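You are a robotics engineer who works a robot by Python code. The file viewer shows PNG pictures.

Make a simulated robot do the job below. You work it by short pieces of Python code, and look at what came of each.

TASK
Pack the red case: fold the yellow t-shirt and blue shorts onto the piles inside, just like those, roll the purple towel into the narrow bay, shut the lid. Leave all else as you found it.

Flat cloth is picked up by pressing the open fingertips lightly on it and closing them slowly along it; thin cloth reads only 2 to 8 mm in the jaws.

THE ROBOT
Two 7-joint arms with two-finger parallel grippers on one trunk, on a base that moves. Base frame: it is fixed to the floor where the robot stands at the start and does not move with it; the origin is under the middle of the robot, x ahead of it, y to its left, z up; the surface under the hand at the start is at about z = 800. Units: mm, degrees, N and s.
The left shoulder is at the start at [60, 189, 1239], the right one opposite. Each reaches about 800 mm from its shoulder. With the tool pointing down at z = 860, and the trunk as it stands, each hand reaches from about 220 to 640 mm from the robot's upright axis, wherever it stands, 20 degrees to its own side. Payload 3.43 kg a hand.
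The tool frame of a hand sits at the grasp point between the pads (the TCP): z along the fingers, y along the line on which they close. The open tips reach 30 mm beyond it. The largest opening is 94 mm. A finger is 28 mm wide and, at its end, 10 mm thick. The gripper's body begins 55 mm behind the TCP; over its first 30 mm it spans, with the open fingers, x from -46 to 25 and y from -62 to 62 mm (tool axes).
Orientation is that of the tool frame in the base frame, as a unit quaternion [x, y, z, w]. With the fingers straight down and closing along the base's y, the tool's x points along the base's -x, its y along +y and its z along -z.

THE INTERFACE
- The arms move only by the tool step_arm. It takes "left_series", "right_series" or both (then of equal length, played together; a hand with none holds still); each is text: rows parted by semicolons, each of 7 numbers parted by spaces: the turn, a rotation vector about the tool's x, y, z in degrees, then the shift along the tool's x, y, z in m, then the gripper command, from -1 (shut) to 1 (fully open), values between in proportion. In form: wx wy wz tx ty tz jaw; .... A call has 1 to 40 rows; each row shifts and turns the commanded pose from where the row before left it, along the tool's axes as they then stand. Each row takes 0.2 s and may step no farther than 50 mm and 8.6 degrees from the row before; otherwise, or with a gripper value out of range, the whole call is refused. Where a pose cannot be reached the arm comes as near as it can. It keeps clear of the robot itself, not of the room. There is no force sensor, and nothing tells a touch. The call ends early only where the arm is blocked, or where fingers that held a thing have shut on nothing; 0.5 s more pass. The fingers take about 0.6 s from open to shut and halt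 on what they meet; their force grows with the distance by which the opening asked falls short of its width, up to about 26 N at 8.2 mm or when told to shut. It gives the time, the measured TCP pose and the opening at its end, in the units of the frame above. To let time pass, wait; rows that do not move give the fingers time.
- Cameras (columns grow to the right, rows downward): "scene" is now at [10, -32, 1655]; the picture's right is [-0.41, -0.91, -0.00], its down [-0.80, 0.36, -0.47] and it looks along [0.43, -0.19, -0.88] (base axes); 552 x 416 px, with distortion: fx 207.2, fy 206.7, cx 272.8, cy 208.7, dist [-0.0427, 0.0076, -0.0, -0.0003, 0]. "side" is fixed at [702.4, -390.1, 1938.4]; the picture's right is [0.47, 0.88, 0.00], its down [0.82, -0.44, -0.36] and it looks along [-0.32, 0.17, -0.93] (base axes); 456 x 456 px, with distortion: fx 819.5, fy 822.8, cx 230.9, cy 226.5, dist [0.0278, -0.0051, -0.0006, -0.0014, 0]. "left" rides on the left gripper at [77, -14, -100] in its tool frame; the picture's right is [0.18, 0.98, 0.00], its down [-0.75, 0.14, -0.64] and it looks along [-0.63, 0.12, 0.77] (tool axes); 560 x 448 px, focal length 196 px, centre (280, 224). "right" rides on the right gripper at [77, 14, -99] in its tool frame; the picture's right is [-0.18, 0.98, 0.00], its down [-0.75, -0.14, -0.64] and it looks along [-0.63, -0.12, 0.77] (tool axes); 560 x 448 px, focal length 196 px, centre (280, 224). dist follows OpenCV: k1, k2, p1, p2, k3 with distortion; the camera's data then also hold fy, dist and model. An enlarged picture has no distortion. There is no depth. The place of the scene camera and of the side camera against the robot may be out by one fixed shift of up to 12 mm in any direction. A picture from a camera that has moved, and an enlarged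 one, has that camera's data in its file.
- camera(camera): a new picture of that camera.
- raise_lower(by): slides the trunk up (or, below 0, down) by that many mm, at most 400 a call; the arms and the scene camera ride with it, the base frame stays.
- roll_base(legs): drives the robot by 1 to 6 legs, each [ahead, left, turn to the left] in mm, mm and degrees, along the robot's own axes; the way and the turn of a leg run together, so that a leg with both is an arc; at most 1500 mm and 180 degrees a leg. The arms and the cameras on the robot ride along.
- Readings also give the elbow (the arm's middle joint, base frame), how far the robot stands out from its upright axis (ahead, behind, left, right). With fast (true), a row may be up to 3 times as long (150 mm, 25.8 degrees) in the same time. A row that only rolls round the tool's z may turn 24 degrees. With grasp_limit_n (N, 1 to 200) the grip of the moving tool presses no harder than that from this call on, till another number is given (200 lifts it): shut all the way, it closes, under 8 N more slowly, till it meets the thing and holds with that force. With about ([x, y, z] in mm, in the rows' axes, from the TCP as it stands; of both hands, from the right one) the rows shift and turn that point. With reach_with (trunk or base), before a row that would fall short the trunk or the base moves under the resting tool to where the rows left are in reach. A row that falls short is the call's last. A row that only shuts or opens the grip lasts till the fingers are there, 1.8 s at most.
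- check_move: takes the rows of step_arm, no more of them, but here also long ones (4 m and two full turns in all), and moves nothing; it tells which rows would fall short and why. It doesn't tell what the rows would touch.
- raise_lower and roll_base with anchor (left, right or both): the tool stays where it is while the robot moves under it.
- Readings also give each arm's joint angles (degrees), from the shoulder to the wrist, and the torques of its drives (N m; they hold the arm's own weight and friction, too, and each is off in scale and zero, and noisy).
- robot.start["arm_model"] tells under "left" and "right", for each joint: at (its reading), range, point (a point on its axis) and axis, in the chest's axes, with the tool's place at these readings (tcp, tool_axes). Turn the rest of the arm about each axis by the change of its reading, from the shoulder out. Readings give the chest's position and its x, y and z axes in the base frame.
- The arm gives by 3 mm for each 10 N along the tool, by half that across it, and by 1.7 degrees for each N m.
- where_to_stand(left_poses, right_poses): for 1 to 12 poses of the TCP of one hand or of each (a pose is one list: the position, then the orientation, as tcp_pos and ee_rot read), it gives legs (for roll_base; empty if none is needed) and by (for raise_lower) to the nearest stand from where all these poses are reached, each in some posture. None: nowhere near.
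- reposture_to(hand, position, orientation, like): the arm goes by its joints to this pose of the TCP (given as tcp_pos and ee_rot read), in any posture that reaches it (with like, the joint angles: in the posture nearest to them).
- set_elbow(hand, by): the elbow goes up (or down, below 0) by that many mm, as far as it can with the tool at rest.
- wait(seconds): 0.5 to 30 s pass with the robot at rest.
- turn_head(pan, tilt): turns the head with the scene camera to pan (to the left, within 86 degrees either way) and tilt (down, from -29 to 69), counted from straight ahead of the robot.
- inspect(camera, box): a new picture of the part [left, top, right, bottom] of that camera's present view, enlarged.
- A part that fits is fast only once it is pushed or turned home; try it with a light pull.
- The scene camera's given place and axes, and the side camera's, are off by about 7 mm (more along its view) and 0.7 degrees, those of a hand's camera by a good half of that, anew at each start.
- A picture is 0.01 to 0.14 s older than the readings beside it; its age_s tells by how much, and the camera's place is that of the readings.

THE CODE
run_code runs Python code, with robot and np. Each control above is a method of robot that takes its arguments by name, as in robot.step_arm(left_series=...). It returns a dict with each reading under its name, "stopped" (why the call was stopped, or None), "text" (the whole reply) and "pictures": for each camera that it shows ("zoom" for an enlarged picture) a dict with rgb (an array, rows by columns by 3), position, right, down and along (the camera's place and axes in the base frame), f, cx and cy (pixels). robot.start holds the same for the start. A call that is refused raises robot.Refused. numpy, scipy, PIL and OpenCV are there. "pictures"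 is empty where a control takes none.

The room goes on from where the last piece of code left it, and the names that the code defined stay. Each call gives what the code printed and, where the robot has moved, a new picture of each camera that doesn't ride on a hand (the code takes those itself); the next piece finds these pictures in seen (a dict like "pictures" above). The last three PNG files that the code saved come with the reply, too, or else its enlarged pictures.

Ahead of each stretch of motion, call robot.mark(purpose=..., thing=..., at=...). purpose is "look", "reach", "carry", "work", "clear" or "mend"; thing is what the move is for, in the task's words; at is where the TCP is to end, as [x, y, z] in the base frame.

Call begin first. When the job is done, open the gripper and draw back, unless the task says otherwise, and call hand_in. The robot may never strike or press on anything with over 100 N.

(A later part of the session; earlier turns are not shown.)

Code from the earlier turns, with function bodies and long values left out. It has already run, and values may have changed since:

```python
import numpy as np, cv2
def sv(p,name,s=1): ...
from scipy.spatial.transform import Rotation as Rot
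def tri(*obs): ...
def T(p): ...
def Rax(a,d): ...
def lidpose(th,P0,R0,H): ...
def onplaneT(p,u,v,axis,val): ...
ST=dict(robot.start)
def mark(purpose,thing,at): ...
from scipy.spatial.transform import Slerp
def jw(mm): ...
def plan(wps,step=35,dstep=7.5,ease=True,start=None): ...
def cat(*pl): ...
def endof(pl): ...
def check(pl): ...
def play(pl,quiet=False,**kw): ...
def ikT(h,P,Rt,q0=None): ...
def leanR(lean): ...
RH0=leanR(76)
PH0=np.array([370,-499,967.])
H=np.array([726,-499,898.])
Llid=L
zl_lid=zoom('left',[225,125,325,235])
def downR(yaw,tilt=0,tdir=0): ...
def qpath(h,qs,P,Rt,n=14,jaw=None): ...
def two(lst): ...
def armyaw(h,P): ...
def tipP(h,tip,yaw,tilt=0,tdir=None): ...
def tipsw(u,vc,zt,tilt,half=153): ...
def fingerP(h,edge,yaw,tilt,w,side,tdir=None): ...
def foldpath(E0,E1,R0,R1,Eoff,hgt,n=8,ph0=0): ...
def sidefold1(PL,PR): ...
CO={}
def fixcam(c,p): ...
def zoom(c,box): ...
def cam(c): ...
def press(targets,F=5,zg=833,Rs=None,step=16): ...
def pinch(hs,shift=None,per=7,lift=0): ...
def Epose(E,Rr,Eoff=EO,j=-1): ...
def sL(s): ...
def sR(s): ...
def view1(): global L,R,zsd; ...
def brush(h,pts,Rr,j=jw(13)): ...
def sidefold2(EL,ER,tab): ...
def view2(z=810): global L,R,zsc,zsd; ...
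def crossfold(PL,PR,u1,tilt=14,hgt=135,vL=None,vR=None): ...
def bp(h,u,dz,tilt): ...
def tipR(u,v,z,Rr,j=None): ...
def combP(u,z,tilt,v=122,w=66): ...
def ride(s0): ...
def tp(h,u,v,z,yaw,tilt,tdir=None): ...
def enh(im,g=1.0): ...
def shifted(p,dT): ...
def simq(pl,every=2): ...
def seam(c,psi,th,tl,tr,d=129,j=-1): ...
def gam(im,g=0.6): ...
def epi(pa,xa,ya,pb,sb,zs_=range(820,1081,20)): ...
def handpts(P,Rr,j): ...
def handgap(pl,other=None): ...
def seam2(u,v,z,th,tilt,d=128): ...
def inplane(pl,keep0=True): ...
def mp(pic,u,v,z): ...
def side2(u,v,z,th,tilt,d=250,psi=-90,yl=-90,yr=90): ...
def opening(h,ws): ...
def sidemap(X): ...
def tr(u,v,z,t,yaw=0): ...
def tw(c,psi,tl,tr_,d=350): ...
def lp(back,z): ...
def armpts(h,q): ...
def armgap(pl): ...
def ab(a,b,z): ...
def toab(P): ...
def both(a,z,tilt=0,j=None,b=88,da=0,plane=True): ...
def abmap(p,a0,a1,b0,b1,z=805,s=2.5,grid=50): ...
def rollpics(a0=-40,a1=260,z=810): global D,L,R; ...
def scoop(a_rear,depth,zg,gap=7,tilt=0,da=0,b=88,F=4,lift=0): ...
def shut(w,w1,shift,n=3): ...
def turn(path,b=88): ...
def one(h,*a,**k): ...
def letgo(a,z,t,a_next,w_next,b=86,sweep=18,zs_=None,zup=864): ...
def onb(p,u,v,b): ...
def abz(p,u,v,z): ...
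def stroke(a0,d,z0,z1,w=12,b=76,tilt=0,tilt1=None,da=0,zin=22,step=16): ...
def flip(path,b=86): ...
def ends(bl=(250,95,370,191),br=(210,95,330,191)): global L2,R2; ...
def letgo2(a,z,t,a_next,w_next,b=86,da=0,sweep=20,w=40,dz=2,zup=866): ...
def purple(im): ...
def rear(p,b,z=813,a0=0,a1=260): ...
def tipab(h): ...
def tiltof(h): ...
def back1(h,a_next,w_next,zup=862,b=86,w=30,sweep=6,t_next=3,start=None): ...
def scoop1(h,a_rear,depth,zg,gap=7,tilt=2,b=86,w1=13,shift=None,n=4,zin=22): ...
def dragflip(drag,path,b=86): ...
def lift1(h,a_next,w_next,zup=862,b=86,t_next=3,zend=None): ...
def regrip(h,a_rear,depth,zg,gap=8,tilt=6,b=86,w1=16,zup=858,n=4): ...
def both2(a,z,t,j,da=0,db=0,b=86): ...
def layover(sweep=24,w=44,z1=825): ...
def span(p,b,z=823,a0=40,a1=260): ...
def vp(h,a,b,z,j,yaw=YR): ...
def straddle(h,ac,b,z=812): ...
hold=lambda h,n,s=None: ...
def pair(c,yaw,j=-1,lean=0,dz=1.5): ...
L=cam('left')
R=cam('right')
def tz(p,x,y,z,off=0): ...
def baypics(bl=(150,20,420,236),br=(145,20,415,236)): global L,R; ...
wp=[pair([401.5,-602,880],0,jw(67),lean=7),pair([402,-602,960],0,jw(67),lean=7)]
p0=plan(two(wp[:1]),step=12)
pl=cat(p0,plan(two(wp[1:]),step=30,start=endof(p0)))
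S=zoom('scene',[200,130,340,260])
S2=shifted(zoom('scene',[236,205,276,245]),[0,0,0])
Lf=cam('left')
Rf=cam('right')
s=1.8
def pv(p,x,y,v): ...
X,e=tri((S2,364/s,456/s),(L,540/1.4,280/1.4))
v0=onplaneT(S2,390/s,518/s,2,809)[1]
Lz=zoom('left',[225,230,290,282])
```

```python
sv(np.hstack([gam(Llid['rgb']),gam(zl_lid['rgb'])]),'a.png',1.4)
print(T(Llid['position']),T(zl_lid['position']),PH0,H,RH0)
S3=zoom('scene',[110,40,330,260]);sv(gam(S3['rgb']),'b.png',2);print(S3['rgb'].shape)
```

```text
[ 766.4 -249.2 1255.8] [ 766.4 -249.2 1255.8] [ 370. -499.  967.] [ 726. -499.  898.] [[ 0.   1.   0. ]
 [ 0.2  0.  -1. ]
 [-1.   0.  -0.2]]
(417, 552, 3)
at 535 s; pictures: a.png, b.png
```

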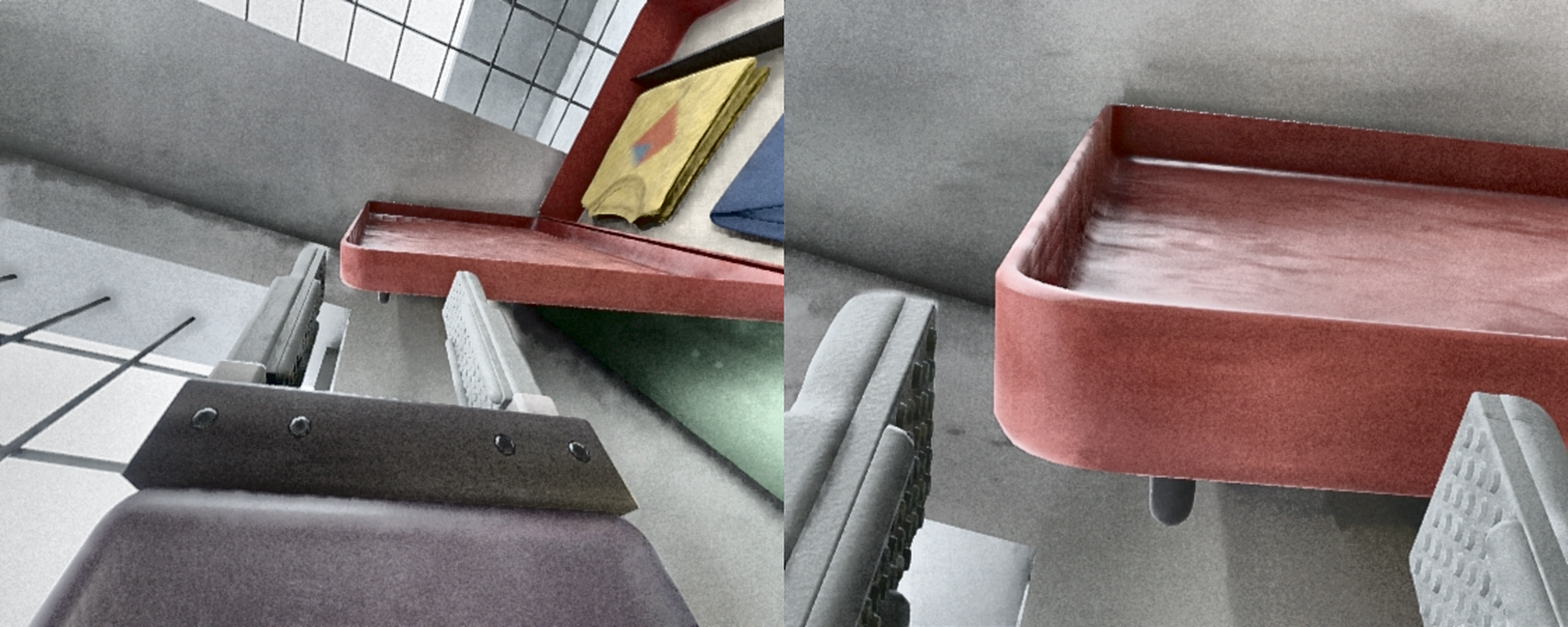

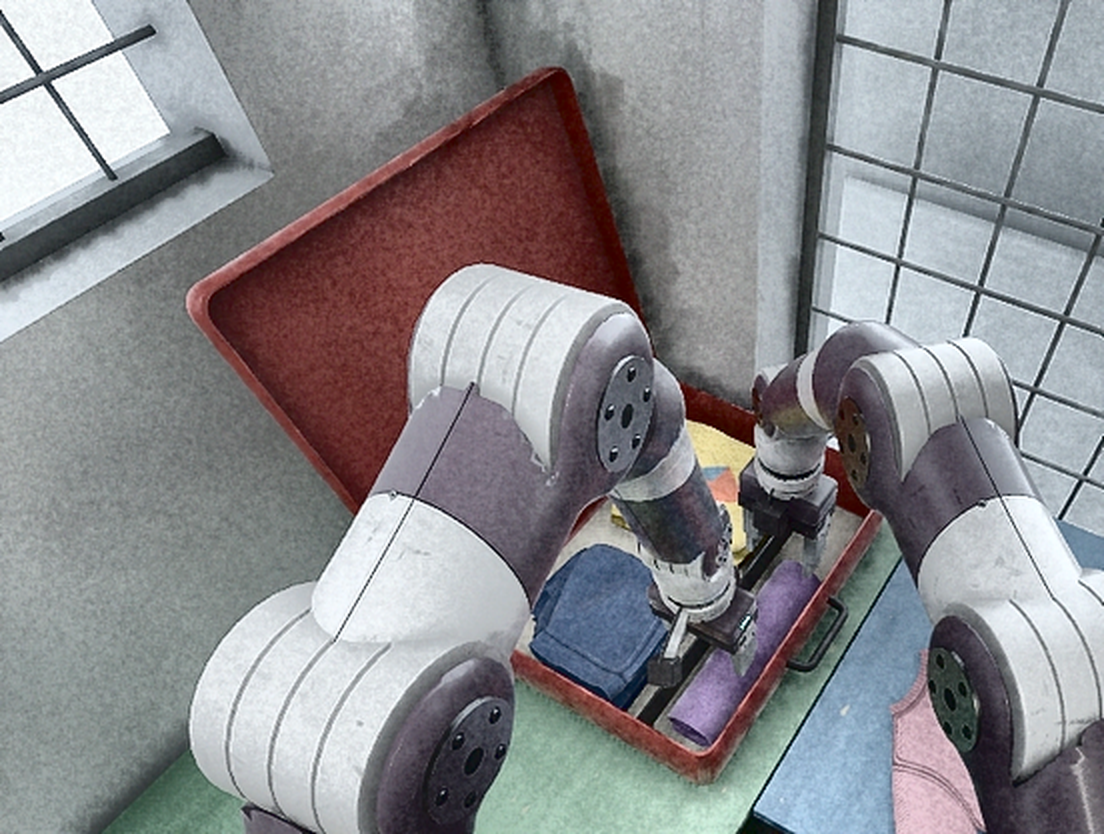

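```python
Lh=zoom('left',[400,200,560,328]);Rh=zoom('right',[0,220,160,348]);sv(np.hstack([gam(Lh['rgb']),gam(Rh['rgb'])]),'a.png',1.4)
S4=zoom('scene',[110,90,270,260]);sv(gam(S4['rgb']),'b.png',2.2);print(S4['rgb'].shape,T(S4['position']),T(Lh['position']),T(Rh['position']))
```

```text
(417, 552, 3) [ 165.5 -195.  1654.9] [ 386.9 -429.9 1047. ] [ 386.2 -756.  1062.2]
at 535 s; pictures: a.png, b.png
```

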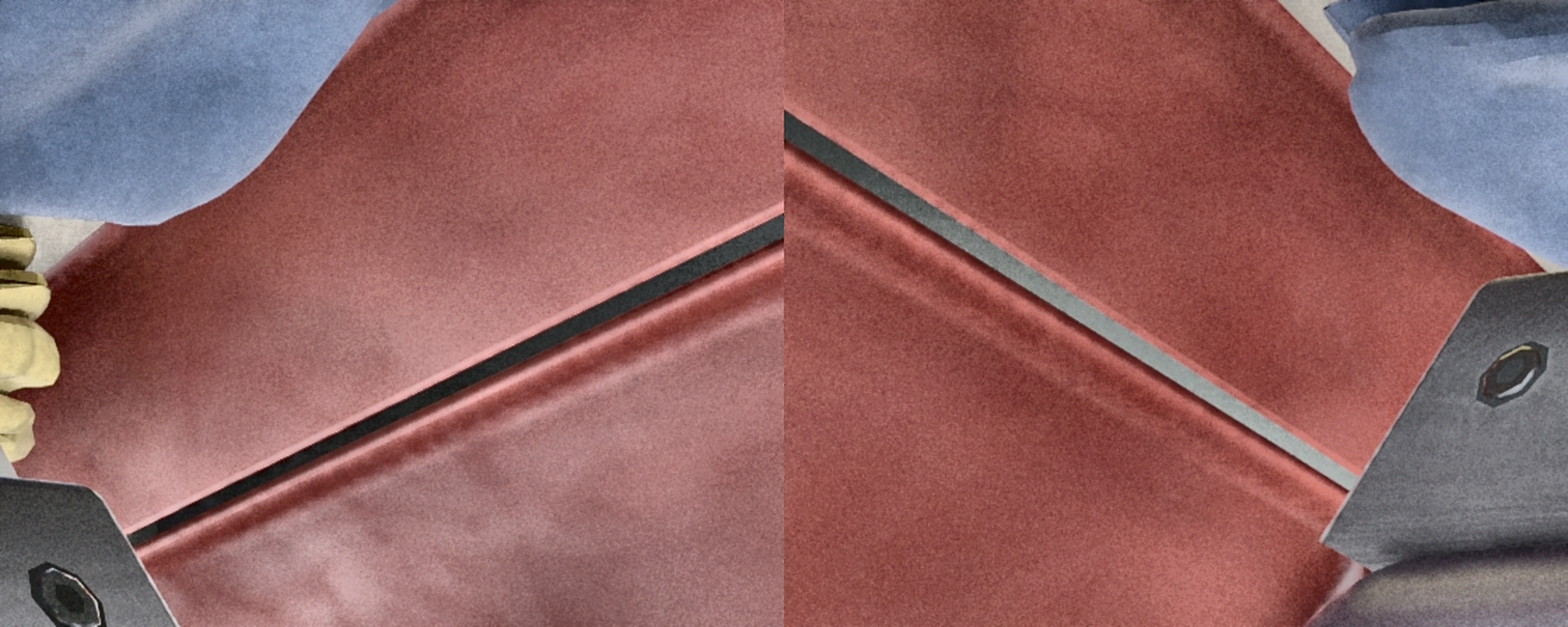

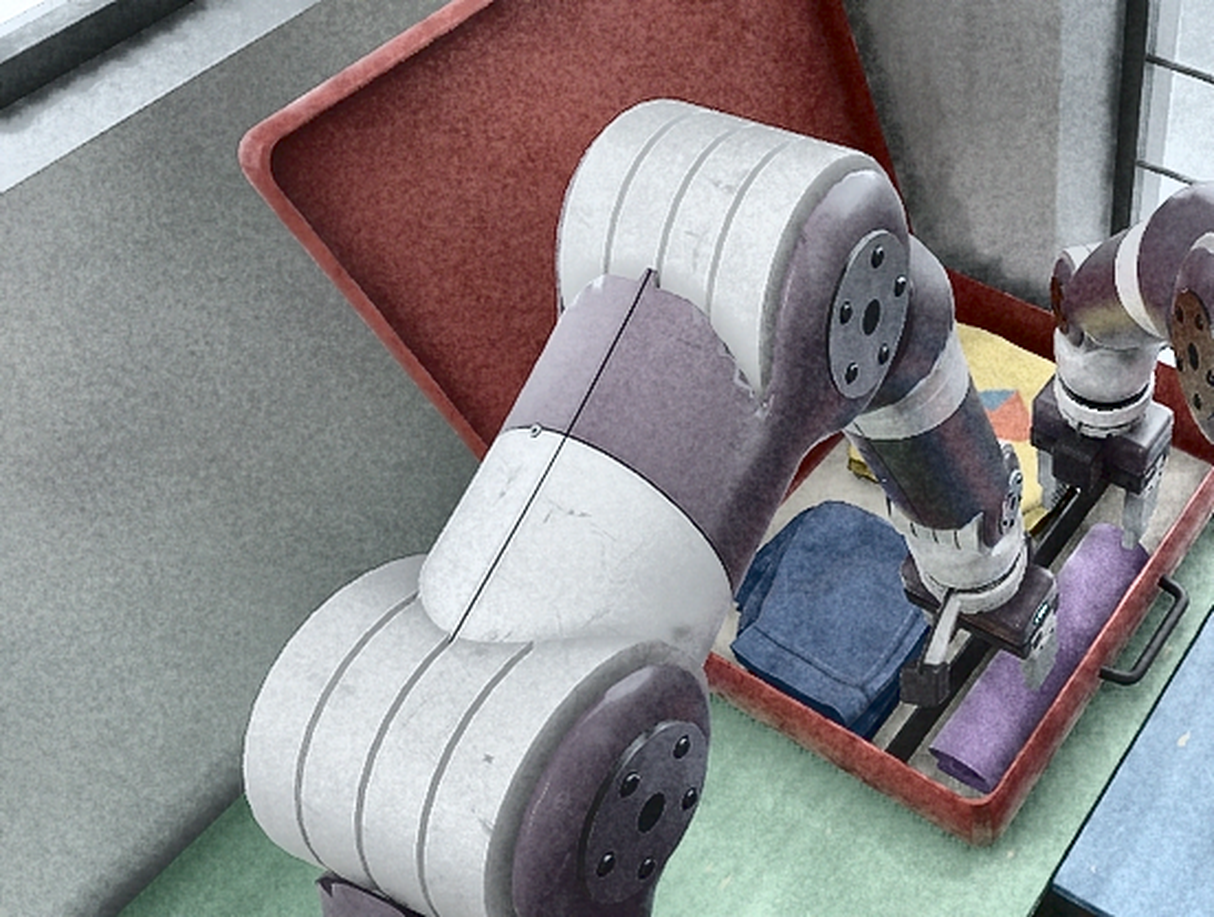

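```python
s=1.4
print('back rim outer L',tz(Lh,780,215,897),tz(Lh,135,532,897),' R',tz(Rh,790,113,897,784),tz(Rh,1355,476,897,784))
print('lid skirt edge L',[tz(Lh,780,240,z) for z in(900,905)],' R',[tz(Rh,790,148,z,784) for z in(900,905)])
s=2.2
print('scene: rim left',tz(S4,712,656,897),tz(S4,880,752,897),'corner',tz(S4,978,800,897),'front rim',tz(S4,1100,645,897),tz(S4,1200,510,897))
for v in(-419,-410):
    pts=np.array([onplaneT(S4,x/s,y/s,1,v) for x,y in[(272,172),(380,312),(488,446)]]);d=pts[0]-pts[-1]
    print(v,pts.round(1).tolist(),'angle',180-np.degrees(np.arctan2(d[2],d[0])))
    print(' corner',onplaneT(S4,270/s,145/s,1,v-4))
# old picture of the open lid
s=1.4
for v in(-420,-425): print('old',v,[onplaneT(zl_lid,(x-784)/s,y/s,1,v).round(1) for x,y in[(1075,298),(1560,338),(1090,468),(1420,494)]])
print('old handle',[onplaneT(zl_lid,(1171-784)/s,524/s,1,v).round(1) for v in(-485,-495)])
print(CO)
```

```text
back rim outer L [ 748.1 -551.8  897. ] [ 747.2 -767.3  897. ]  R [ 747.7 -650.8  897. ] [ 748.9 -453.6  897. ]
lid skirt edge L [array([ 752.6, -557.2,  900. ]), array([ 740.2, -552.8,  905. ])]  R [array([ 754.7, -642.5,  900. ]), array([ 743.3, -646. ,  905. ])]
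scene: rim left [ 617.4 -421.8  897. ] [ 452.3 -420.9  897. ] corner [ 366.6 -425.8  897. ] front rim [ 353.1 -588.6  897. ] [ 344.  -751.2  897. ]
-419 [[779.2, -419.0, 1282.2], [768.6, -419.0, 1189.8], [748.4, -419.0, 1078.7]] angle 98.61528906983754
 corner [ 770.  -423.  1299.1]
-410 [[754.6, -410.0, 1297.2], [744.4, -410.0, 1208.5], [725.0, -410.0, 1101.9]] angle 98.61528906983752
 corner [ 746.2 -414.  1313.1]
old -420 [array([ 806.1, -420. , 1255.7]), array([ 790.2, -420. , 1181.4]), array([ 832.1, -420. , 1246.4]), array([ 821.1, -420. , 1192.7])]
old -425 [array([ 807.3, -425. , 1255.7]), array([ 790.9, -425. , 1179.2]), array([ 834. , -425. , 1246.1]), array([ 822.7, -425. , 1190.8])]
old handle [array([ 865.1, -485. , 1221.5]), array([ 869.3, -495. , 1220. ])]
{'left': array([6.4, 0. , 0.1]), 'right': array([0.5, 1.5, 0.1])}
at 535 s; pictures: none, as the robot has not moved
```

```python
Hn=np.array([730,-497,902.]);Pn=np.array([377,-497,967.])
for lean in(76,83,90,94):
    q=np.array([57,58,1,71,-96,-100,147.]);print('lean',lean)
    for th in(102,95,85,70,55,40,25,10,0):
        P,Rr=lidpose(th,Pn,leanR(lean),Hn);q,e=ikT('left',P,Rr,q);A=armpts('left',q);B,rb=handpts(P,Rr,jw(14))
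        if th in(102,85,55,25,0) or e>1: print('  ',th,P.round(),q.round(),round(float(e),1),'wrist umax',round(A[:,0].max()),'hand umax',round((B[:,0]+rb).max()))
```

```text
lean 76
   102 [ 867. -497. 1234.] [ 43.  81. -12.  42. -86. -88. 170.] 4.6 wrist umax 908 hand umax 958
   85 [ 764. -497. 1259.] [ 40.  51.  -3.  83. -87. -85. 134.] 0.0 wrist umax 812 hand umax 856
   55 [ 581. -497. 1228.] [ 28.  23.  11. 123. -74. -75.  78.] 0.0 wrist umax 620 hand umax 664
   25 [ 438. -497. 1110.] [  2.  26.  35. 132. -38. -87.  18.] 0.0 wrist umax 479 hand umax 517
   0 [ 377. -497.  967.] [ -22.   53.   48.  109.   -9. -106.   -5.] 0.0 wrist umax 392 hand umax 448
lean 83
   102 [ 867. -497. 1234.] [ 43.  71.  -5.  53. -84. -82. 164.] 0.0 wrist umax 890 hand umax 937
   85 [ 764. -497. 1259.] [ 39.  44.   5.  86. -81. -80. 129.] 0.0 wrist umax 788 hand umax 835
   55 [ 581. -497. 1228.] [ 27.  18.  22. 121. -65. -77.  72.] 0.0 wrist umax 600 hand umax 652
   25 [ 438. -497. 1110.] [  1.  24.  47. 125. -34. -96.  17.] 0.0 wrist umax 471 hand umax 513
   0 [ 377. -497.  967.] [ -21.   53.   57.   99.  -10. -111.   -5.] 0.0 wrist umax 392 hand umax 448
lean 90
   102 [ 867. -497. 1234.] [ 42.  63.  -2.  63. -80. -76. 157.] 0.0 wrist umax 866 hand umax 925
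   85 [ 764. -497. 1259.] [ 38.  39.   8.  92. -74. -76. 124.] 0.0 wrist umax 763 hand umax 822
   55 [ 581. -497. 1228.] [ 25.  18.  24. 124. -56. -82.  67.] 0.0 wrist umax 580 hand umax 645
   25 [ 438. -497. 1110.] [  -2.   28.   49.  122.  -30. -107.   16.] 0.0 wrist umax 465 hand umax 509
   0 [ 377. -497.  967.] [ -21.   49.   72.   82.  -10. -113.   -4.] 0.0 wrist umax 388 hand umax 448
lean 94
   102 [ 867. -497. 1234.] [ 42.  59.  -1.  68. -77. -72. 153.] 0.0 wrist umax 866 hand umax 918
   85 [ 764. -497. 1259.] [ 38.  37.   9.  96. -69. -74. 120.] 0.0 wrist umax 763 hand umax 815
   55 [ 581. -497. 1228.] [ 23.  18.  26. 125. -50. -85.  64.] 0.0 wrist umax 580 hand umax 641
   25 [ 438. -497. 1110.] [  -4.   31.   50.  120.  -27. -112.   16.] 0.0 wrist umax 460 hand umax 507
   0 [ 377. -497.  967.] [ -21.   47.   81.   71.  -10. -113.   -3.] 0.0 wrist umax 385 hand umax 448
at 535 s; pictures: none, as the robot has not moved
```

```python
def boxd(p,lo,hi): return np.linalg.norm(np.maximum(np.maximum(lo-p,p-hi),0),axis=-1)
def clear_pl(h,seq,th=102):
    q=np.array(ST[h+'_joint angles']);out=[]
    for P,Rr,j in seq:
        q,e=ikT(h,P,Rr,q);A=armpts(h,q)[:40];B,rb=handpts(P,Rr,j);X=np.vstack([A,B]);r=np.r_[np.full(len(A),55.),rb]
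        Xl=(X-Hn)@Rax([0,1,0],th)+Hn
        out.append((int((boxd(Xl,np.array([340,-900,897]),np.array([735,-415,942]))-r).min()),int((boxd(X,np.array([340,-900,800]),np.array([740,-415,905]))-r).min()),int((920-X[:,0]-r).min()),round(float(e),1)))
    return out,q
RG=lidpose(102,Pn,leanR(90),Hn)[1]
for PV in([800,-340,1100],[790,-330,1130]):
    qv,e=ikT('left',np.array(PV,float),RG,[57,58,1,71,-96,-100,147]);print(PV,qv.round(),e)
PV=np.array([800,-340,1110.]);qv,e=ikT('left',PV,RG,[57,58,1,71,-96,-100,147])
for via in([[0,24,28,112,-12,-5,15],[35,25,22,112,-50,-50,80]],[[5,22,30,115,-15,-15,20],[42,28,22,110,-55,-60,85]]):
    wl=qpath('left',via+[qv],PV,RG,n=14,jaw=jw(50))
    pl=plan({'left':wl},step=40,dstep=8)
    c,q=clear_pl('left',pl['left']);print(len(c),q.round());print([x[:3] for x in c],max(x[3] for x in c));print(np.array([w[0] for w in wl]).round())
```

```text
[800, -340, 1100] [ 59.  61.  12.  82. -90. -90. 128.] 0.0013809015729748715
[790, -330, 1130] [ 61.  55.  12.  87. -91. -90. 128.] 0.0015841720799110873
21 [ 59.  61.   9.  85. -90. -90. 128.]
[(252, 19, 429), (221, 32, 397), (194, 44, 367), (168, 56, 341), (142, 62, 316), (118, 69, 292), (95, 75, 270), (74, 84, 249), (55, 95, 228), (39, 108, 208), (24, 123, 190), (12, 139, 174), (3, 158, 161), (-2, 178, 151), (-8, 194, 141), (-15, 203, 129), (-15, 204, 110), (-15, 200, 90), (2, 189, 75), (27, 177, 64), (34, 174, 62)] 0.0
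[[ 464. -503.  981.]
 [ 514. -482. 1000.]
 [ 559. -474. 1011.]
 [ 600. -472. 1023.]
 [ 635. -470. 1039.]
 [ 667. -467. 1059.]
 [ 694. -462. 1081.]
 [ 716. -455. 1106.]
 [ 733. -444. 1131.]
 [ 747. -431. 1152.]
 [ 767. -418. 1159.]
 [ 785. -400. 1153.]
 [ 798. -374. 1135.]
 [ 800. -340. 1110.]]
22 [ 59.  60.  10.  84. -90. -90. 128.]
[(253, 18, 430), (223, 28, 399), (197, 39, 372), (173, 50, 348), (151, 59, 326), (130, 67, 305), (108, 74, 284), (87, 81, 263), (67, 91, 240), (48, 102, 219), (30, 115, 198), (13, 129, 178), (0, 145, 160), (-11, 163, 145), (-15, 182, 133), (-15, 199, 126), (-15, 209, 118), (-15, 210, 105), (-3, 205, 88), (12, 193, 74), (29, 178, 64), (35, 174, 62)] 0.0
[[ 466. -503.  978.]
 [ 516. -479.  997.]
 [ 560. -466. 1013.]
 [ 602. -463. 1027.]
 [ 640. -459. 1045.]
 [ 675. -453. 1065.]
 [ 706. -445. 1088.]
 [ 731. -435. 1111.]
 [ 750. -424. 1133.]
 [ 763. -411. 1153.]
 [ 776. -398. 1162.]
 [ 790. -383. 1156.]
 [ 799. -364. 1137.]
 [ 800. -340. 1110.]]
at 535 s; pictures: none, as the robot has not moved
```

```python
PV=np.array([800,-325,1120.]);qv,e=ikT('left',PV,RG,[57,58,1,71,-96,-100,147]);print(qv.round())
cands=[[[2,26,28,110,0,-4,0],[28,22,28,114,-4,-20,25],[52,26,24,112,-38,-45,62],[62,42,16,100,-70,-72,100]],
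       [[4,26,28,110,0,-3,3],[32,22,28,114,-6,-20,28],[56,27,24,112,-40,-45,65],[64,42,16,100,-70,-72,100]]]
for via in cands:
    wl=qpath('left',via+[qv],PV,RG,n=18,jaw=jw(50))
    pl=plan({'left':wl},step=40,dstep=8)
    c,q=clear_pl('left',pl['left']);print(len(c),q.round());print([x[:3] for x in c],max(x[3] for x in c));print(np.array([w[0] for w in wl]).round())
check(pl);simq(pl,1)
```

```text
[ 61.  58.  11.  84. -91. -91. 129.]
26 [ 61.  58.  11.  84. -91. -91. 129.]
[(252, 18, 429), (217, 27, 394), (185, 37, 360), (154, 46, 330), (125, 55, 302), (99, 62, 277), (76, 69, 255), (56, 76, 232), (46, 86, 212), (47, 98, 192), (23, 107, 172), (11, 120, 150), (31, 144, 125), (53, 177, 98), (69, 209, 77), (76, 225, 64), (81, 234, 56), (85, 241, 48), (86, 243, 45), (83, 240, 47), (74, 231, 56), (65, 221, 67), (59, 211, 67), (55, 201, 64), (50, 191, 62), (50, 187, 62)] 0.0
[[ 461. -509.  974.]
 [ 516. -489.  988.]
 [ 571. -466. 1002.]
 [ 627. -435. 1016.]
 [ 678. -396. 1030.]
 [ 720. -361. 1043.]
 [ 756. -331. 1056.]
 [ 784. -308. 1071.]
 [ 804. -293. 1087.]
 [ 816. -286. 1102.]
 [ 825. -284. 1116.]
 [ 834. -283. 1126.]
 [ 840. -283. 1133.]
 [ 840. -289. 1137.]
 [ 833. -301. 1137.]
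 [ 823. -311. 1135.]
 [ 813. -319. 1129.]
 [ 800. -325. 1120.]]
26 [ 61.  57.  12.  83. -91. -91. 129.]
[(251, 18, 428), (217, 27, 392), (185, 35, 360), (155, 43, 330), (127, 51, 302), (100, 58, 277), (75, 64, 254), (57, 74, 231), (51, 86, 208), (40, 95, 187), (21, 106, 167), (28, 123, 145), (54, 150, 121), (80, 185, 96), (101, 218, 76), (107, 235, 64), (108, 243, 55), (108, 249, 46), (106, 251, 42), (101, 249, 43), (90, 240, 52), (81, 229, 62), (71, 218, 64), (62, 205, 62), (52, 192, 62), (50, 187, 62)] 0.0
[[ 460. -508.  972.]
 [ 515. -485.  985.]
 [ 569. -461.  998.]
 [ 624. -430. 1011.]
 [ 675. -391. 1025.]
 [ 718. -351. 1038.]
 [ 753. -318. 1050.]
 [ 782. -289. 1062.]
 [ 803. -269. 1075.]
 [ 817. -258. 1088.]
 [ 825. -257. 1101.]
 [ 835. -259. 1115.]
 [ 843. -263. 1127.]
 [ 845. -271. 1135.]
 [ 839. -284. 1138.]
 [ 829. -297. 1136.]
 [ 816. -310. 1130.]
 [ 800. -325. 1120.]]
26 rows: left hand would fall short: row 20, 21, 22, 23, 24, 25, 26 (row 20: joint 3, 6 at its end (1 is at the shoulder); short by 7.0 mm and 7.0 degrees; another posture of the arm reaches the last pose; with reach_with the robot looks for a place from which the rows are in reach)
left 0 [ 421. -520.  963.] [-20.  35.  26. 100.   4.  11. -11.] 0.0
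left 1 [ 458. -508.  972.] [-14.  33.  27. 103.   2.   8.  -7.] 0.0
left 2 [ 493. -495.  980.] [ -9.  30.  28. 105.   1.   5.  -3.] 0.0
left 3 [ 526. -480.  988.] [ -4.  27.  30. 106.  -3.   2.   3.] 0.01
left 4 [ 558. -466.  995.] [  1.  28.  26. 110.   6.  -2.  -3.] 0.02
left 5 [ 589. -450. 1003.] [  6.  27.  27. 111.   2.  -5.   3.] 0.0
left 6 [ 618. -434. 1010.] [ 11.  25.  27. 112.   1.  -7.   7.] 0.0
left 7 [ 645. -415. 1017.] [ 16.  24.  28. 112.  -0. -10.  11.] 0.0
left 8 [ 670. -395. 1024.] [ 20.  23.  28. 113.  -1. -13.  16.] 0.0
left 9 [ 694. -374. 1031.] [ 25.  23.  28. 113.  -3. -16.  20.] 0.0
left 10 [ 718. -351. 1038.] [ 29.  22.  28. 114.  -4. -18.  25.] 0.0
left 11 [ 741. -329. 1045.] [ 34.  22.  29. 114.  -7. -22.  31.] 0.0
left 12 [ 767. -304. 1055.] [ 39.  22.  28. 113. -12. -27.  38.] 0.0
left 13 [ 792. -279. 1068.] [ 46.  23.  27. 113. -20. -32.  46.] 0.0
left 14 [ 812. -261. 1082.] [ 52.  25.  26. 112. -31. -38.  56.] 0.0
left 15 [ 822. -257. 1096.] [ 56.  27.  25. 112. -40. -45.  65.] 0.0
left 16 [ 831. -258. 1109.] [ 59.  29.  23. 110. -47. -51.  74.] 0.0
left 17 [ 839. -261. 1120.] [ 61.  32.  22. 107. -54. -57.  81.] 0.0
left 18 [ 844. -265. 1130.] [ 63.  35.  20. 104. -61. -63.  89.] 0.0
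left 19 [ 845. -272. 1135.] [ 64.  39.  19. 101. -67. -68.  96.] 0.0
left 20 [ 839. -283. 1138.] [ 64.  42.  18.  98. -72. -73. 103.] 0.0
left 21 [ 832. -293. 1137.] [ 64.  45.  17.  95. -77. -78. 109.] 0.0
left 22 [ 824. -302. 1134.] [ 63.  49.  15.  91. -82. -82. 116.] 0.0
left 23 [ 814. -312. 1129.] [ 63.  52.  14.  88. -86. -86. 122.] 0.0
left 24 [ 804. -322. 1122.] [ 62.  56.  13.  84. -90. -89. 127.] 0.0
left 25 [ 800. -325. 1120.] [ 61.  57.  12.  83. -91. -91. 129.] 0.0
at 535 s; pictures: scene, side
```

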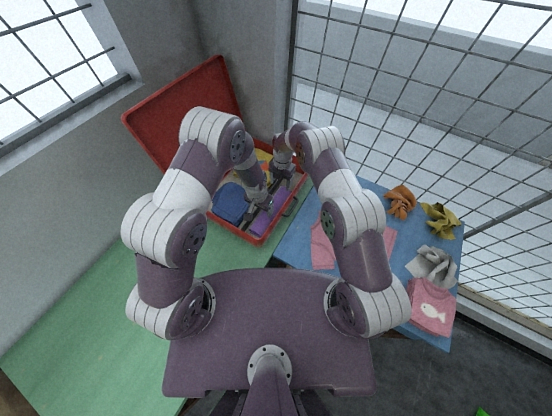

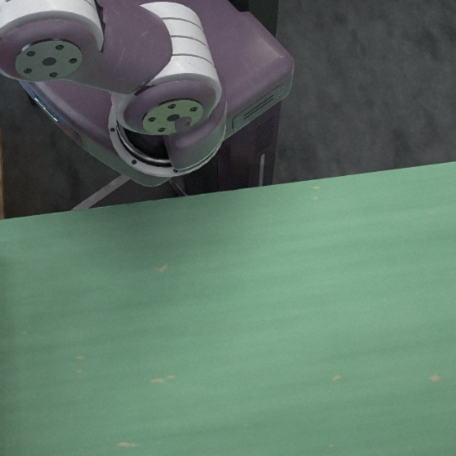

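```python
def route(via,k_in,n=18):
    wl=qpath('left',via+[qv],PV,RG,n=n,jaw=jw(50))
    pl=plan({'left':wl},step=40,dstep=8)
    q=np.array(ST['left_joint angles']);s=pl['left'];ip=inplane(pl)['left'];out=[]
    for i,(a,b) in enumerate(zip(s,ip)):
        f=np.clip((i-k_in)/3,0,1)
        out.append(b if f==0 else a if f==1 else (b[0]*(1-f)+a[0]*f,Slerp([0,1],Rot.from_matrix([b[1],a[1]]))(f).as_matrix(),a[2]))
    return {'left':out}
cands=[[[-4,22,32,116,0,-14,0],[26,17,34,124,0,-32,25],[52,22,28,118,-25,-50,52],[63,40,17,102,-68,-72,98]],
       [[-4,22,32,116,0,-18,0],[28,16,36,126,0,-40,25],[54,22,28,118,-28,-55,55],[63,40,17,102,-68,-74,98]]]
for via in cands:
    pl=route(via,8)
    c,q=clear_pl('left',pl['left']);print(len(c),q.round());print([x[:3] for x in c],max(x[3] for x in c))
    try: check(pl)
    except Exception as e: print(e)
    print(np.array([w[0] for w in pl['left'][::3]]).round())
```

```text
27 [ 61.  53.  21.  77. -91. -91. 130.]
[(254, 19, 432), (227, 32, 404), (201, 43, 378), (178, 53, 355), (155, 59, 335), (135, 63, 316), (117, 67, 297), (104, 74, 279), (97, 83, 262), (96, 89, 247), (79, 99, 229), (62, 114, 207), (58, 134, 181), (69, 161, 150), (88, 195, 119), (100, 226, 89), (103, 239, 69), (105, 250, 54), (104, 259, 47), (100, 255, 46), (92, 247, 50), (82, 237, 58), (73, 227, 68), (65, 216, 67), (59, 204, 64), (52, 191, 62), (50, 187, 62)] 0.0
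27 rows: every row is in reach
[[ 418. -519.  965.]
 [ 504. -476.  996.]
 [ 574. -425. 1012.]
 [ 633. -366. 1023.]
 [ 706. -309. 1045.]
 [ 795. -261. 1099.]
 [ 836. -264. 1138.]
 [ 833. -290. 1142.]
 [ 813. -315. 1130.]]
28 [ 61.  53.  22.  77. -91. -91. 131.]
[(257, 19, 435), (232, 32, 409), (207, 45, 384), (183, 55, 361), (161, 64, 340), (139, 68, 319), (120, 72, 299), (104, 75, 281), (94, 84, 265), (93, 92, 250), (89, 100, 235), (75, 112, 220), (67, 129, 201), (68, 153, 173), (80, 180, 142), (96, 214, 111), (105, 234, 82), (105, 246, 63), (105, 256, 52), (102, 264, 47), (97, 259, 48), (89, 251, 52), (80, 240, 60), (72, 229, 69), (65, 218, 67), (58, 205, 64), (52, 192, 62), (50, 187, 62)] 0.0
28 rows: every row is in reach
[[ 415. -523.  965.]
 [ 498. -494.  999.]
 [ 569. -441. 1016.]
 [ 626. -374. 1026.]
 [ 684. -314. 1043.]
 [ 774. -266. 1091.]
 [ 829. -262. 1143.]
 [ 835. -282. 1150.]
 [ 820. -309. 1138.]
 [ 800. -325. 1120.]]
at 535 s; pictures: scene, side
```

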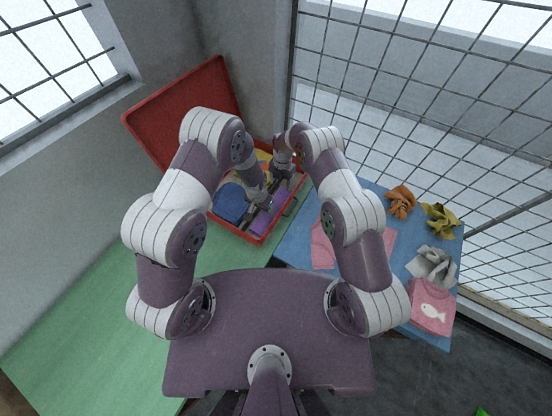

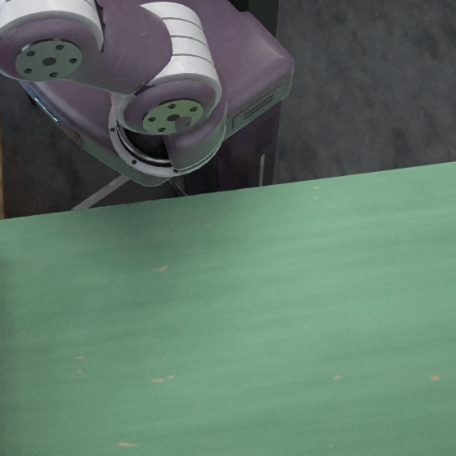

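```python
pl=route(cands[1],8);n=len(pl['left'])
pr=plan({'right':[([330,-690,990],downR(82),jw(70)),([222,-692,1000],downR(70),jw(80))]},step=28)['right']
pl['right']=pr+[pr[-1]]*(n-len(pr))
print(check(pl),armgap(pl)[:8])
mark('reach','lid of the red case',[857,-497,1228])
play(pl)
LV=cam('left');sv(gam(LV['rgb']),'a.png',2.2)
SV=zoom('scene',[100,30,340,270]);sv(gam(SV['rgb']),'b.png',2.2)
```

```text
28 rows: every row is in reach
True [160, 187, 225, 270, 318, 370, 377, 377]
left at [ 800.1 -324.3 1119.9] err [ 0.1  0.7 -0.1] ang 0.1 w 49.8 q [61.4, 53.5, 20.3, 77.5, -91.7, -90.9, 130.5] t 541.1
right at [ 221.6 -691.2 1000.8] err [-0.4  0.8  0.8] ang 0.3 w 80.2 q [2.2, 35.7, 21.9, 91.3, 0.2, 30.6, -132.0] t 541.1
at 541 s; pictures: scene, side, a.png, b.png
```

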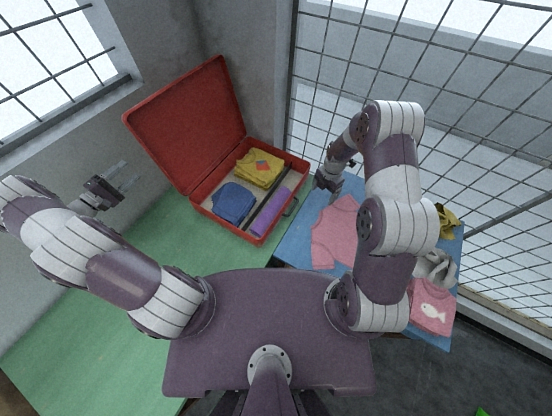

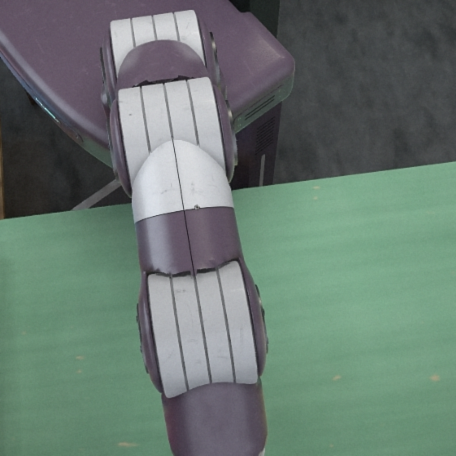

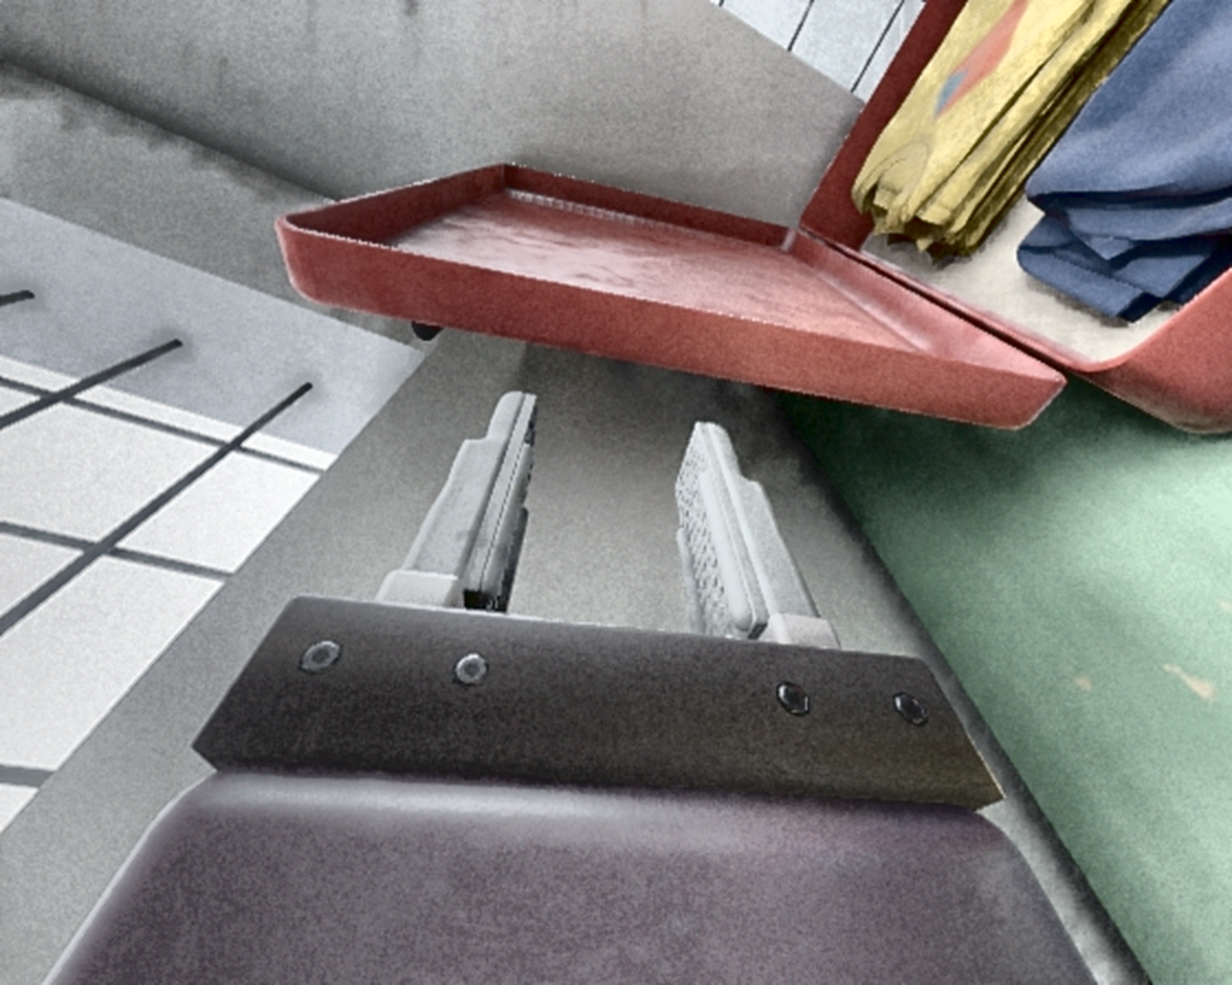

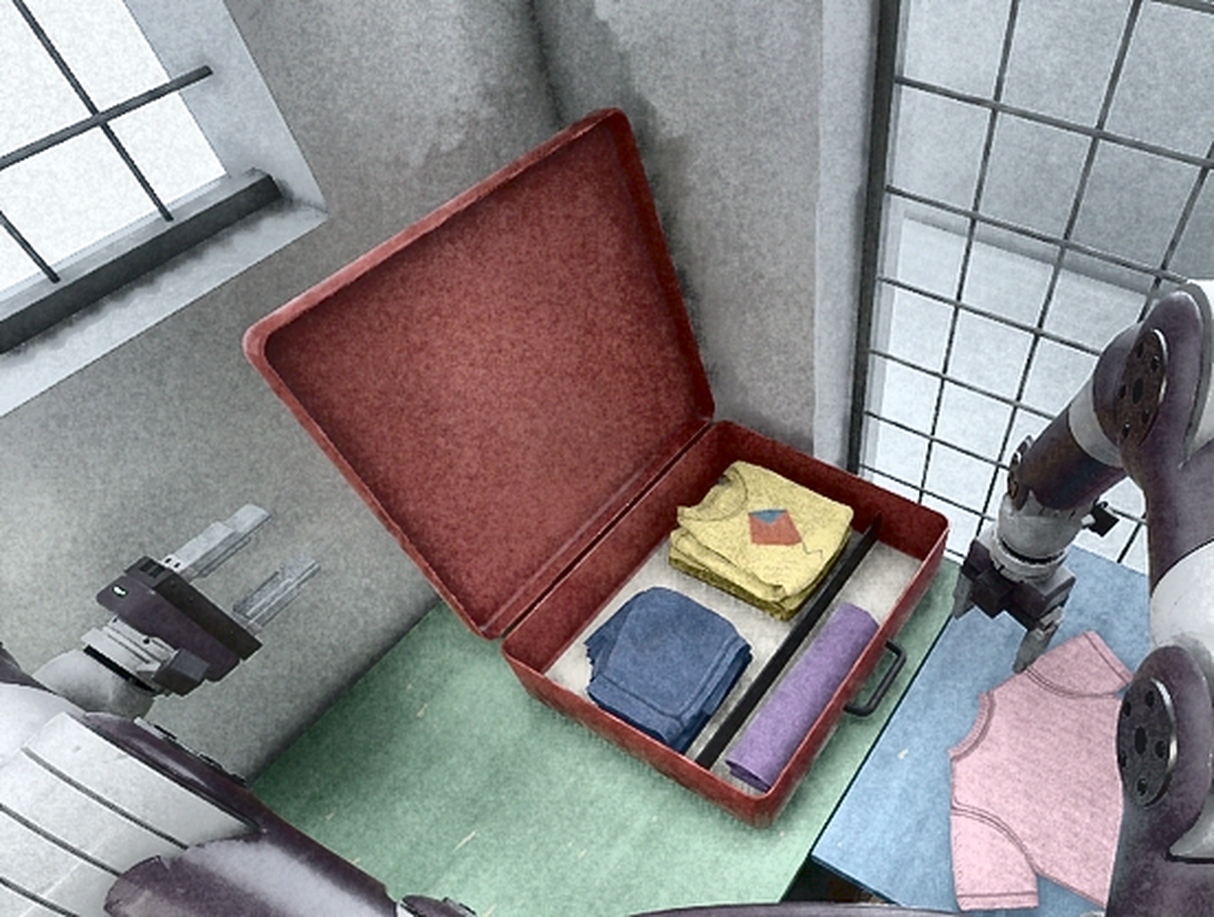

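```python
SZ=zoom('scene',[195,135,315,245]);sv(gam(SZ['rgb']),'a.png',2.2)
LH=zoom('left',[410,110,560,230]);LT=zoom('left',[110,70,240,174]);sv(np.hstack([gam(LT['rgb']),gam(LH['rgb'])]),'b.png',1.4)
LP=zoom('left',[370,0,560,152]);sv(gam(LP['rgb']),'c.png',2)
print(T(LV['position']))
```

```text
[ 720.8 -225.3 1150.8]
at 541 s; pictures: a.png, b.png, c.png
```

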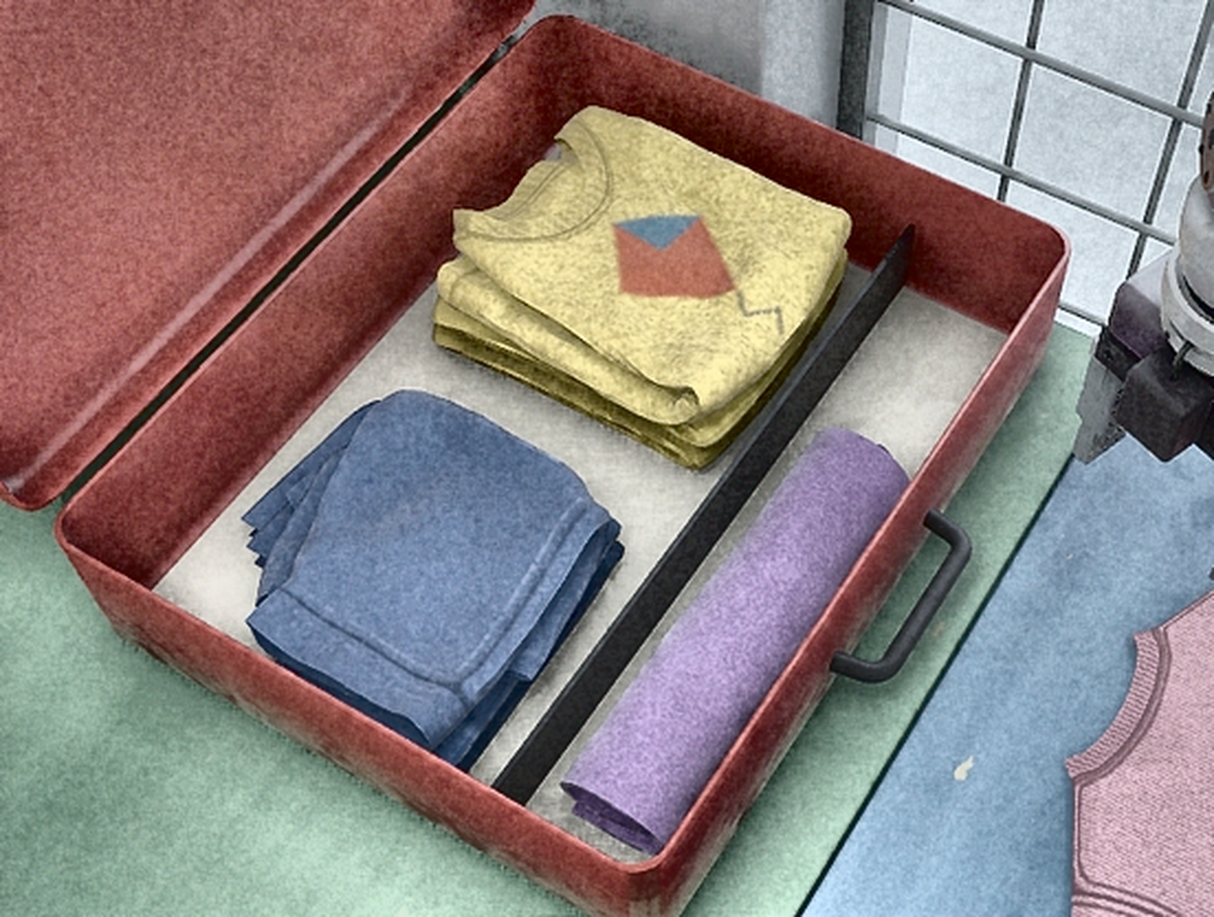

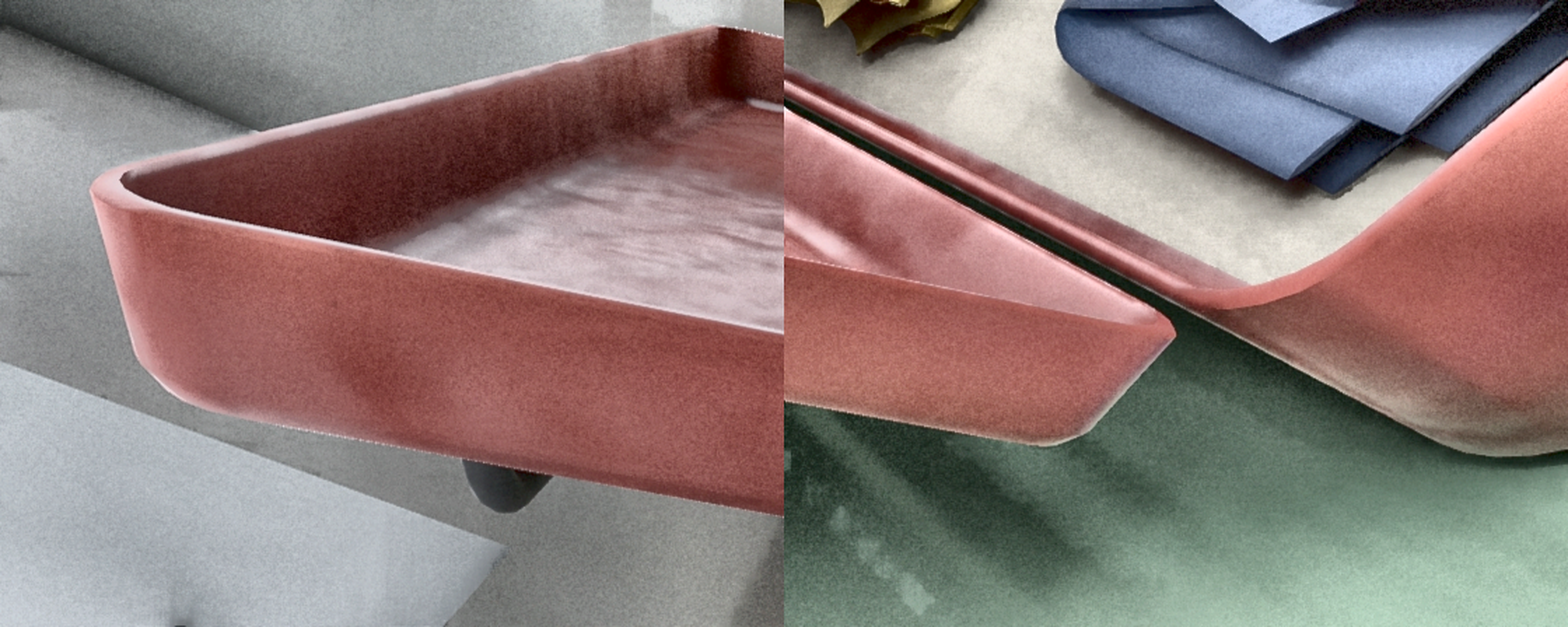

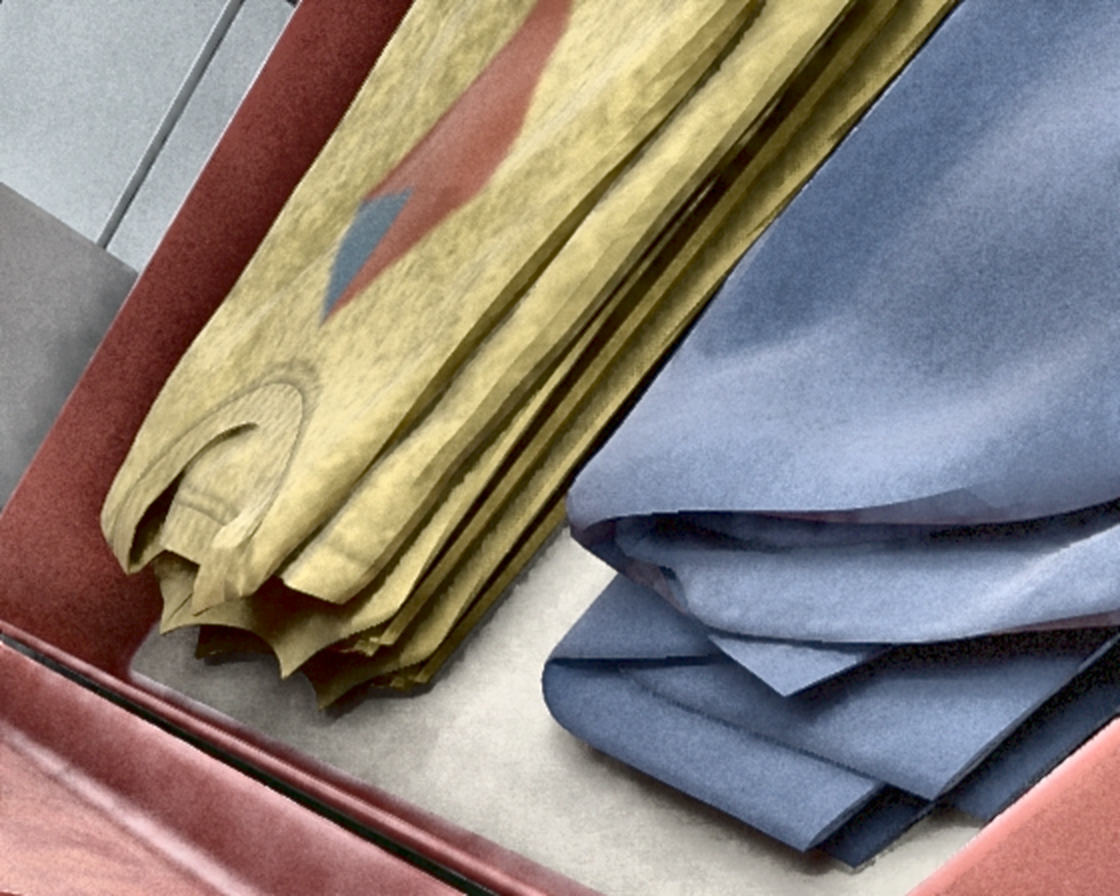

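```python
s=1.4
print('back rim outer',[tz(LH,x,y,901,784) for x,y in[(790,97),(1000,208),(1180,304)]])
print('lid skirt edge',[tz(LH,x,y,905,784) for x,y in[(790,112),(1000,228),(1165,316)]])
for v in(-417,-421):
    f=lambda p,x,y,off=0:onplaneT(p,(x-off)/s,y/s,1,v).round(1)
    A=np.array([f(LT,200,219),f(LT,780,335),f(LH,790,261,784),f(LH,1120,326,784)]);d=A[0]-A[-1]
    print(v,'rim line',A.tolist(),'angle %.1f'%(180-np.degrees(np.arctan2(d[2],d[0]))))
    print('  outer',f(LT,250,417),f(LH,1020,443,784),'case left rim',f(LH,1560,63,784),f(LH,1380,222,784))
print('lid top silhouette',[onplaneT(LT,93/s,190/s,1,v).round(1) for v in(-425,-432)],'lid bottom',[onplaneT(LH,(1176-784)/s,333/s,1,v).round(1) for v in(-425,-432)])
print('handle',[onplaneT(LT,500/s,488/s,1,v).round(1) for v in(-480,-490,-500)],'extreme',onplaneT(LT,503/s,513/s,1,-492).round(1))
X,e=tri((LT,503/s,513/s),(shifted(zl_lid,[-6.2+3,2,1.3]),(1171-784)/s,524/s));print('with old',T(X),e)
s=2.2
print('wall foot',tz(LV,780,398,802),tz(LV,900,590,802),tz(LV,1100,905,802))
```

```text
back rim outer [array([ 718.9, -599. ,  901. ]), array([ 718.9, -492.8,  901. ]), array([ 719.1, -434.7,  901. ])]
lid skirt edge [array([ 722.4, -587.6,  905. ]), array([ 722.6, -483.7,  905. ]), array([ 722.2, -431.5,  905. ])]
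-417 rim line [[793.2, -417.0, 1246.6], [776.7, -417.0, 1167.3], [741.9, -417.0, 1000.0], [726.9, -417.0, 928.5]] angle 101.8
  outer [ 819.5 -417.  1240.4] [ 753.7 -417.   922.3] case left rim [ 665.8 -417.   905.8] [ 694.2 -417.   903.8]
-421 rim line [[794.7, -421.0, 1248.6], [777.9, -421.0, 1167.6], [742.4, -421.0, 996.8], [727.0, -421.0, 923.9]] angle 101.8
  outer [ 821.5 -421.  1242.2] [ 754.4 -421.   917.5] case left rim [ 664.7 -421.   900.6] [ 693.7 -421.   898.6]
lid top silhouette [array([ 798.1, -425. , 1264.8]), array([ 800.8, -432. , 1268.8])] lid bottom [array([ 723.8, -425. ,  906.9]), array([ 723.9, -432. ,  898.4])]
handle [array([ 847.3, -480. , 1220.4]), array([ 852.3, -490. , 1223.1]), array([ 857.2, -500. , 1225.9])] extreme [ 858.8 -492.  1222.4]
with old [ 862.6 -492.6 1222.2] [3.1, 3.1]
wall foot [ 913.2 -819.7  802. ] [ 911.5 -460.9  802. ] [ 909.1 -259.1  802. ]
at 541 s; pictures: none, as the robot has not moved
```

```python
RG=Rax([0,1,0],101.8)@leanR(91)
pl=plan({'left':[([835,-345,1190],RG,jw(50)),([851,-378,1223],RG,jw(50))]},step=28)
print(check(pl),clear_pl('left',pl['left'])[0])
mark('reach','lid of the red case',[852,-494,1223])
play(pl)
LG=cam('left');LZ=zoom('left',[220,150,350,254]);sv(np.hstack([gam(LG['rgb']),gam(LZ['rgb'])]),'a.png',1.4);print(T(LG['position']))
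```

```text
6 rows: every row is in reach
True [(49, 200, 56, 0.0), (44, 224, 44, 0.0), (35, 247, 34, 0.0), (23, 269, 23, 0.0), (6, 283, 15, 0.0), (1, 286, 13, 0.0)]
left at [ 850.5 -376.3 1223.4] err [-0.5  1.7  0.4] ang 0.3 w 49.8 q [55.3, 49.6, 11.7, 71.8, -86.5, -86.1, 148.8] t 542.8
[ 769.9 -279.  1254.8]
at 543 s; pictures: scene, side, a.png
```

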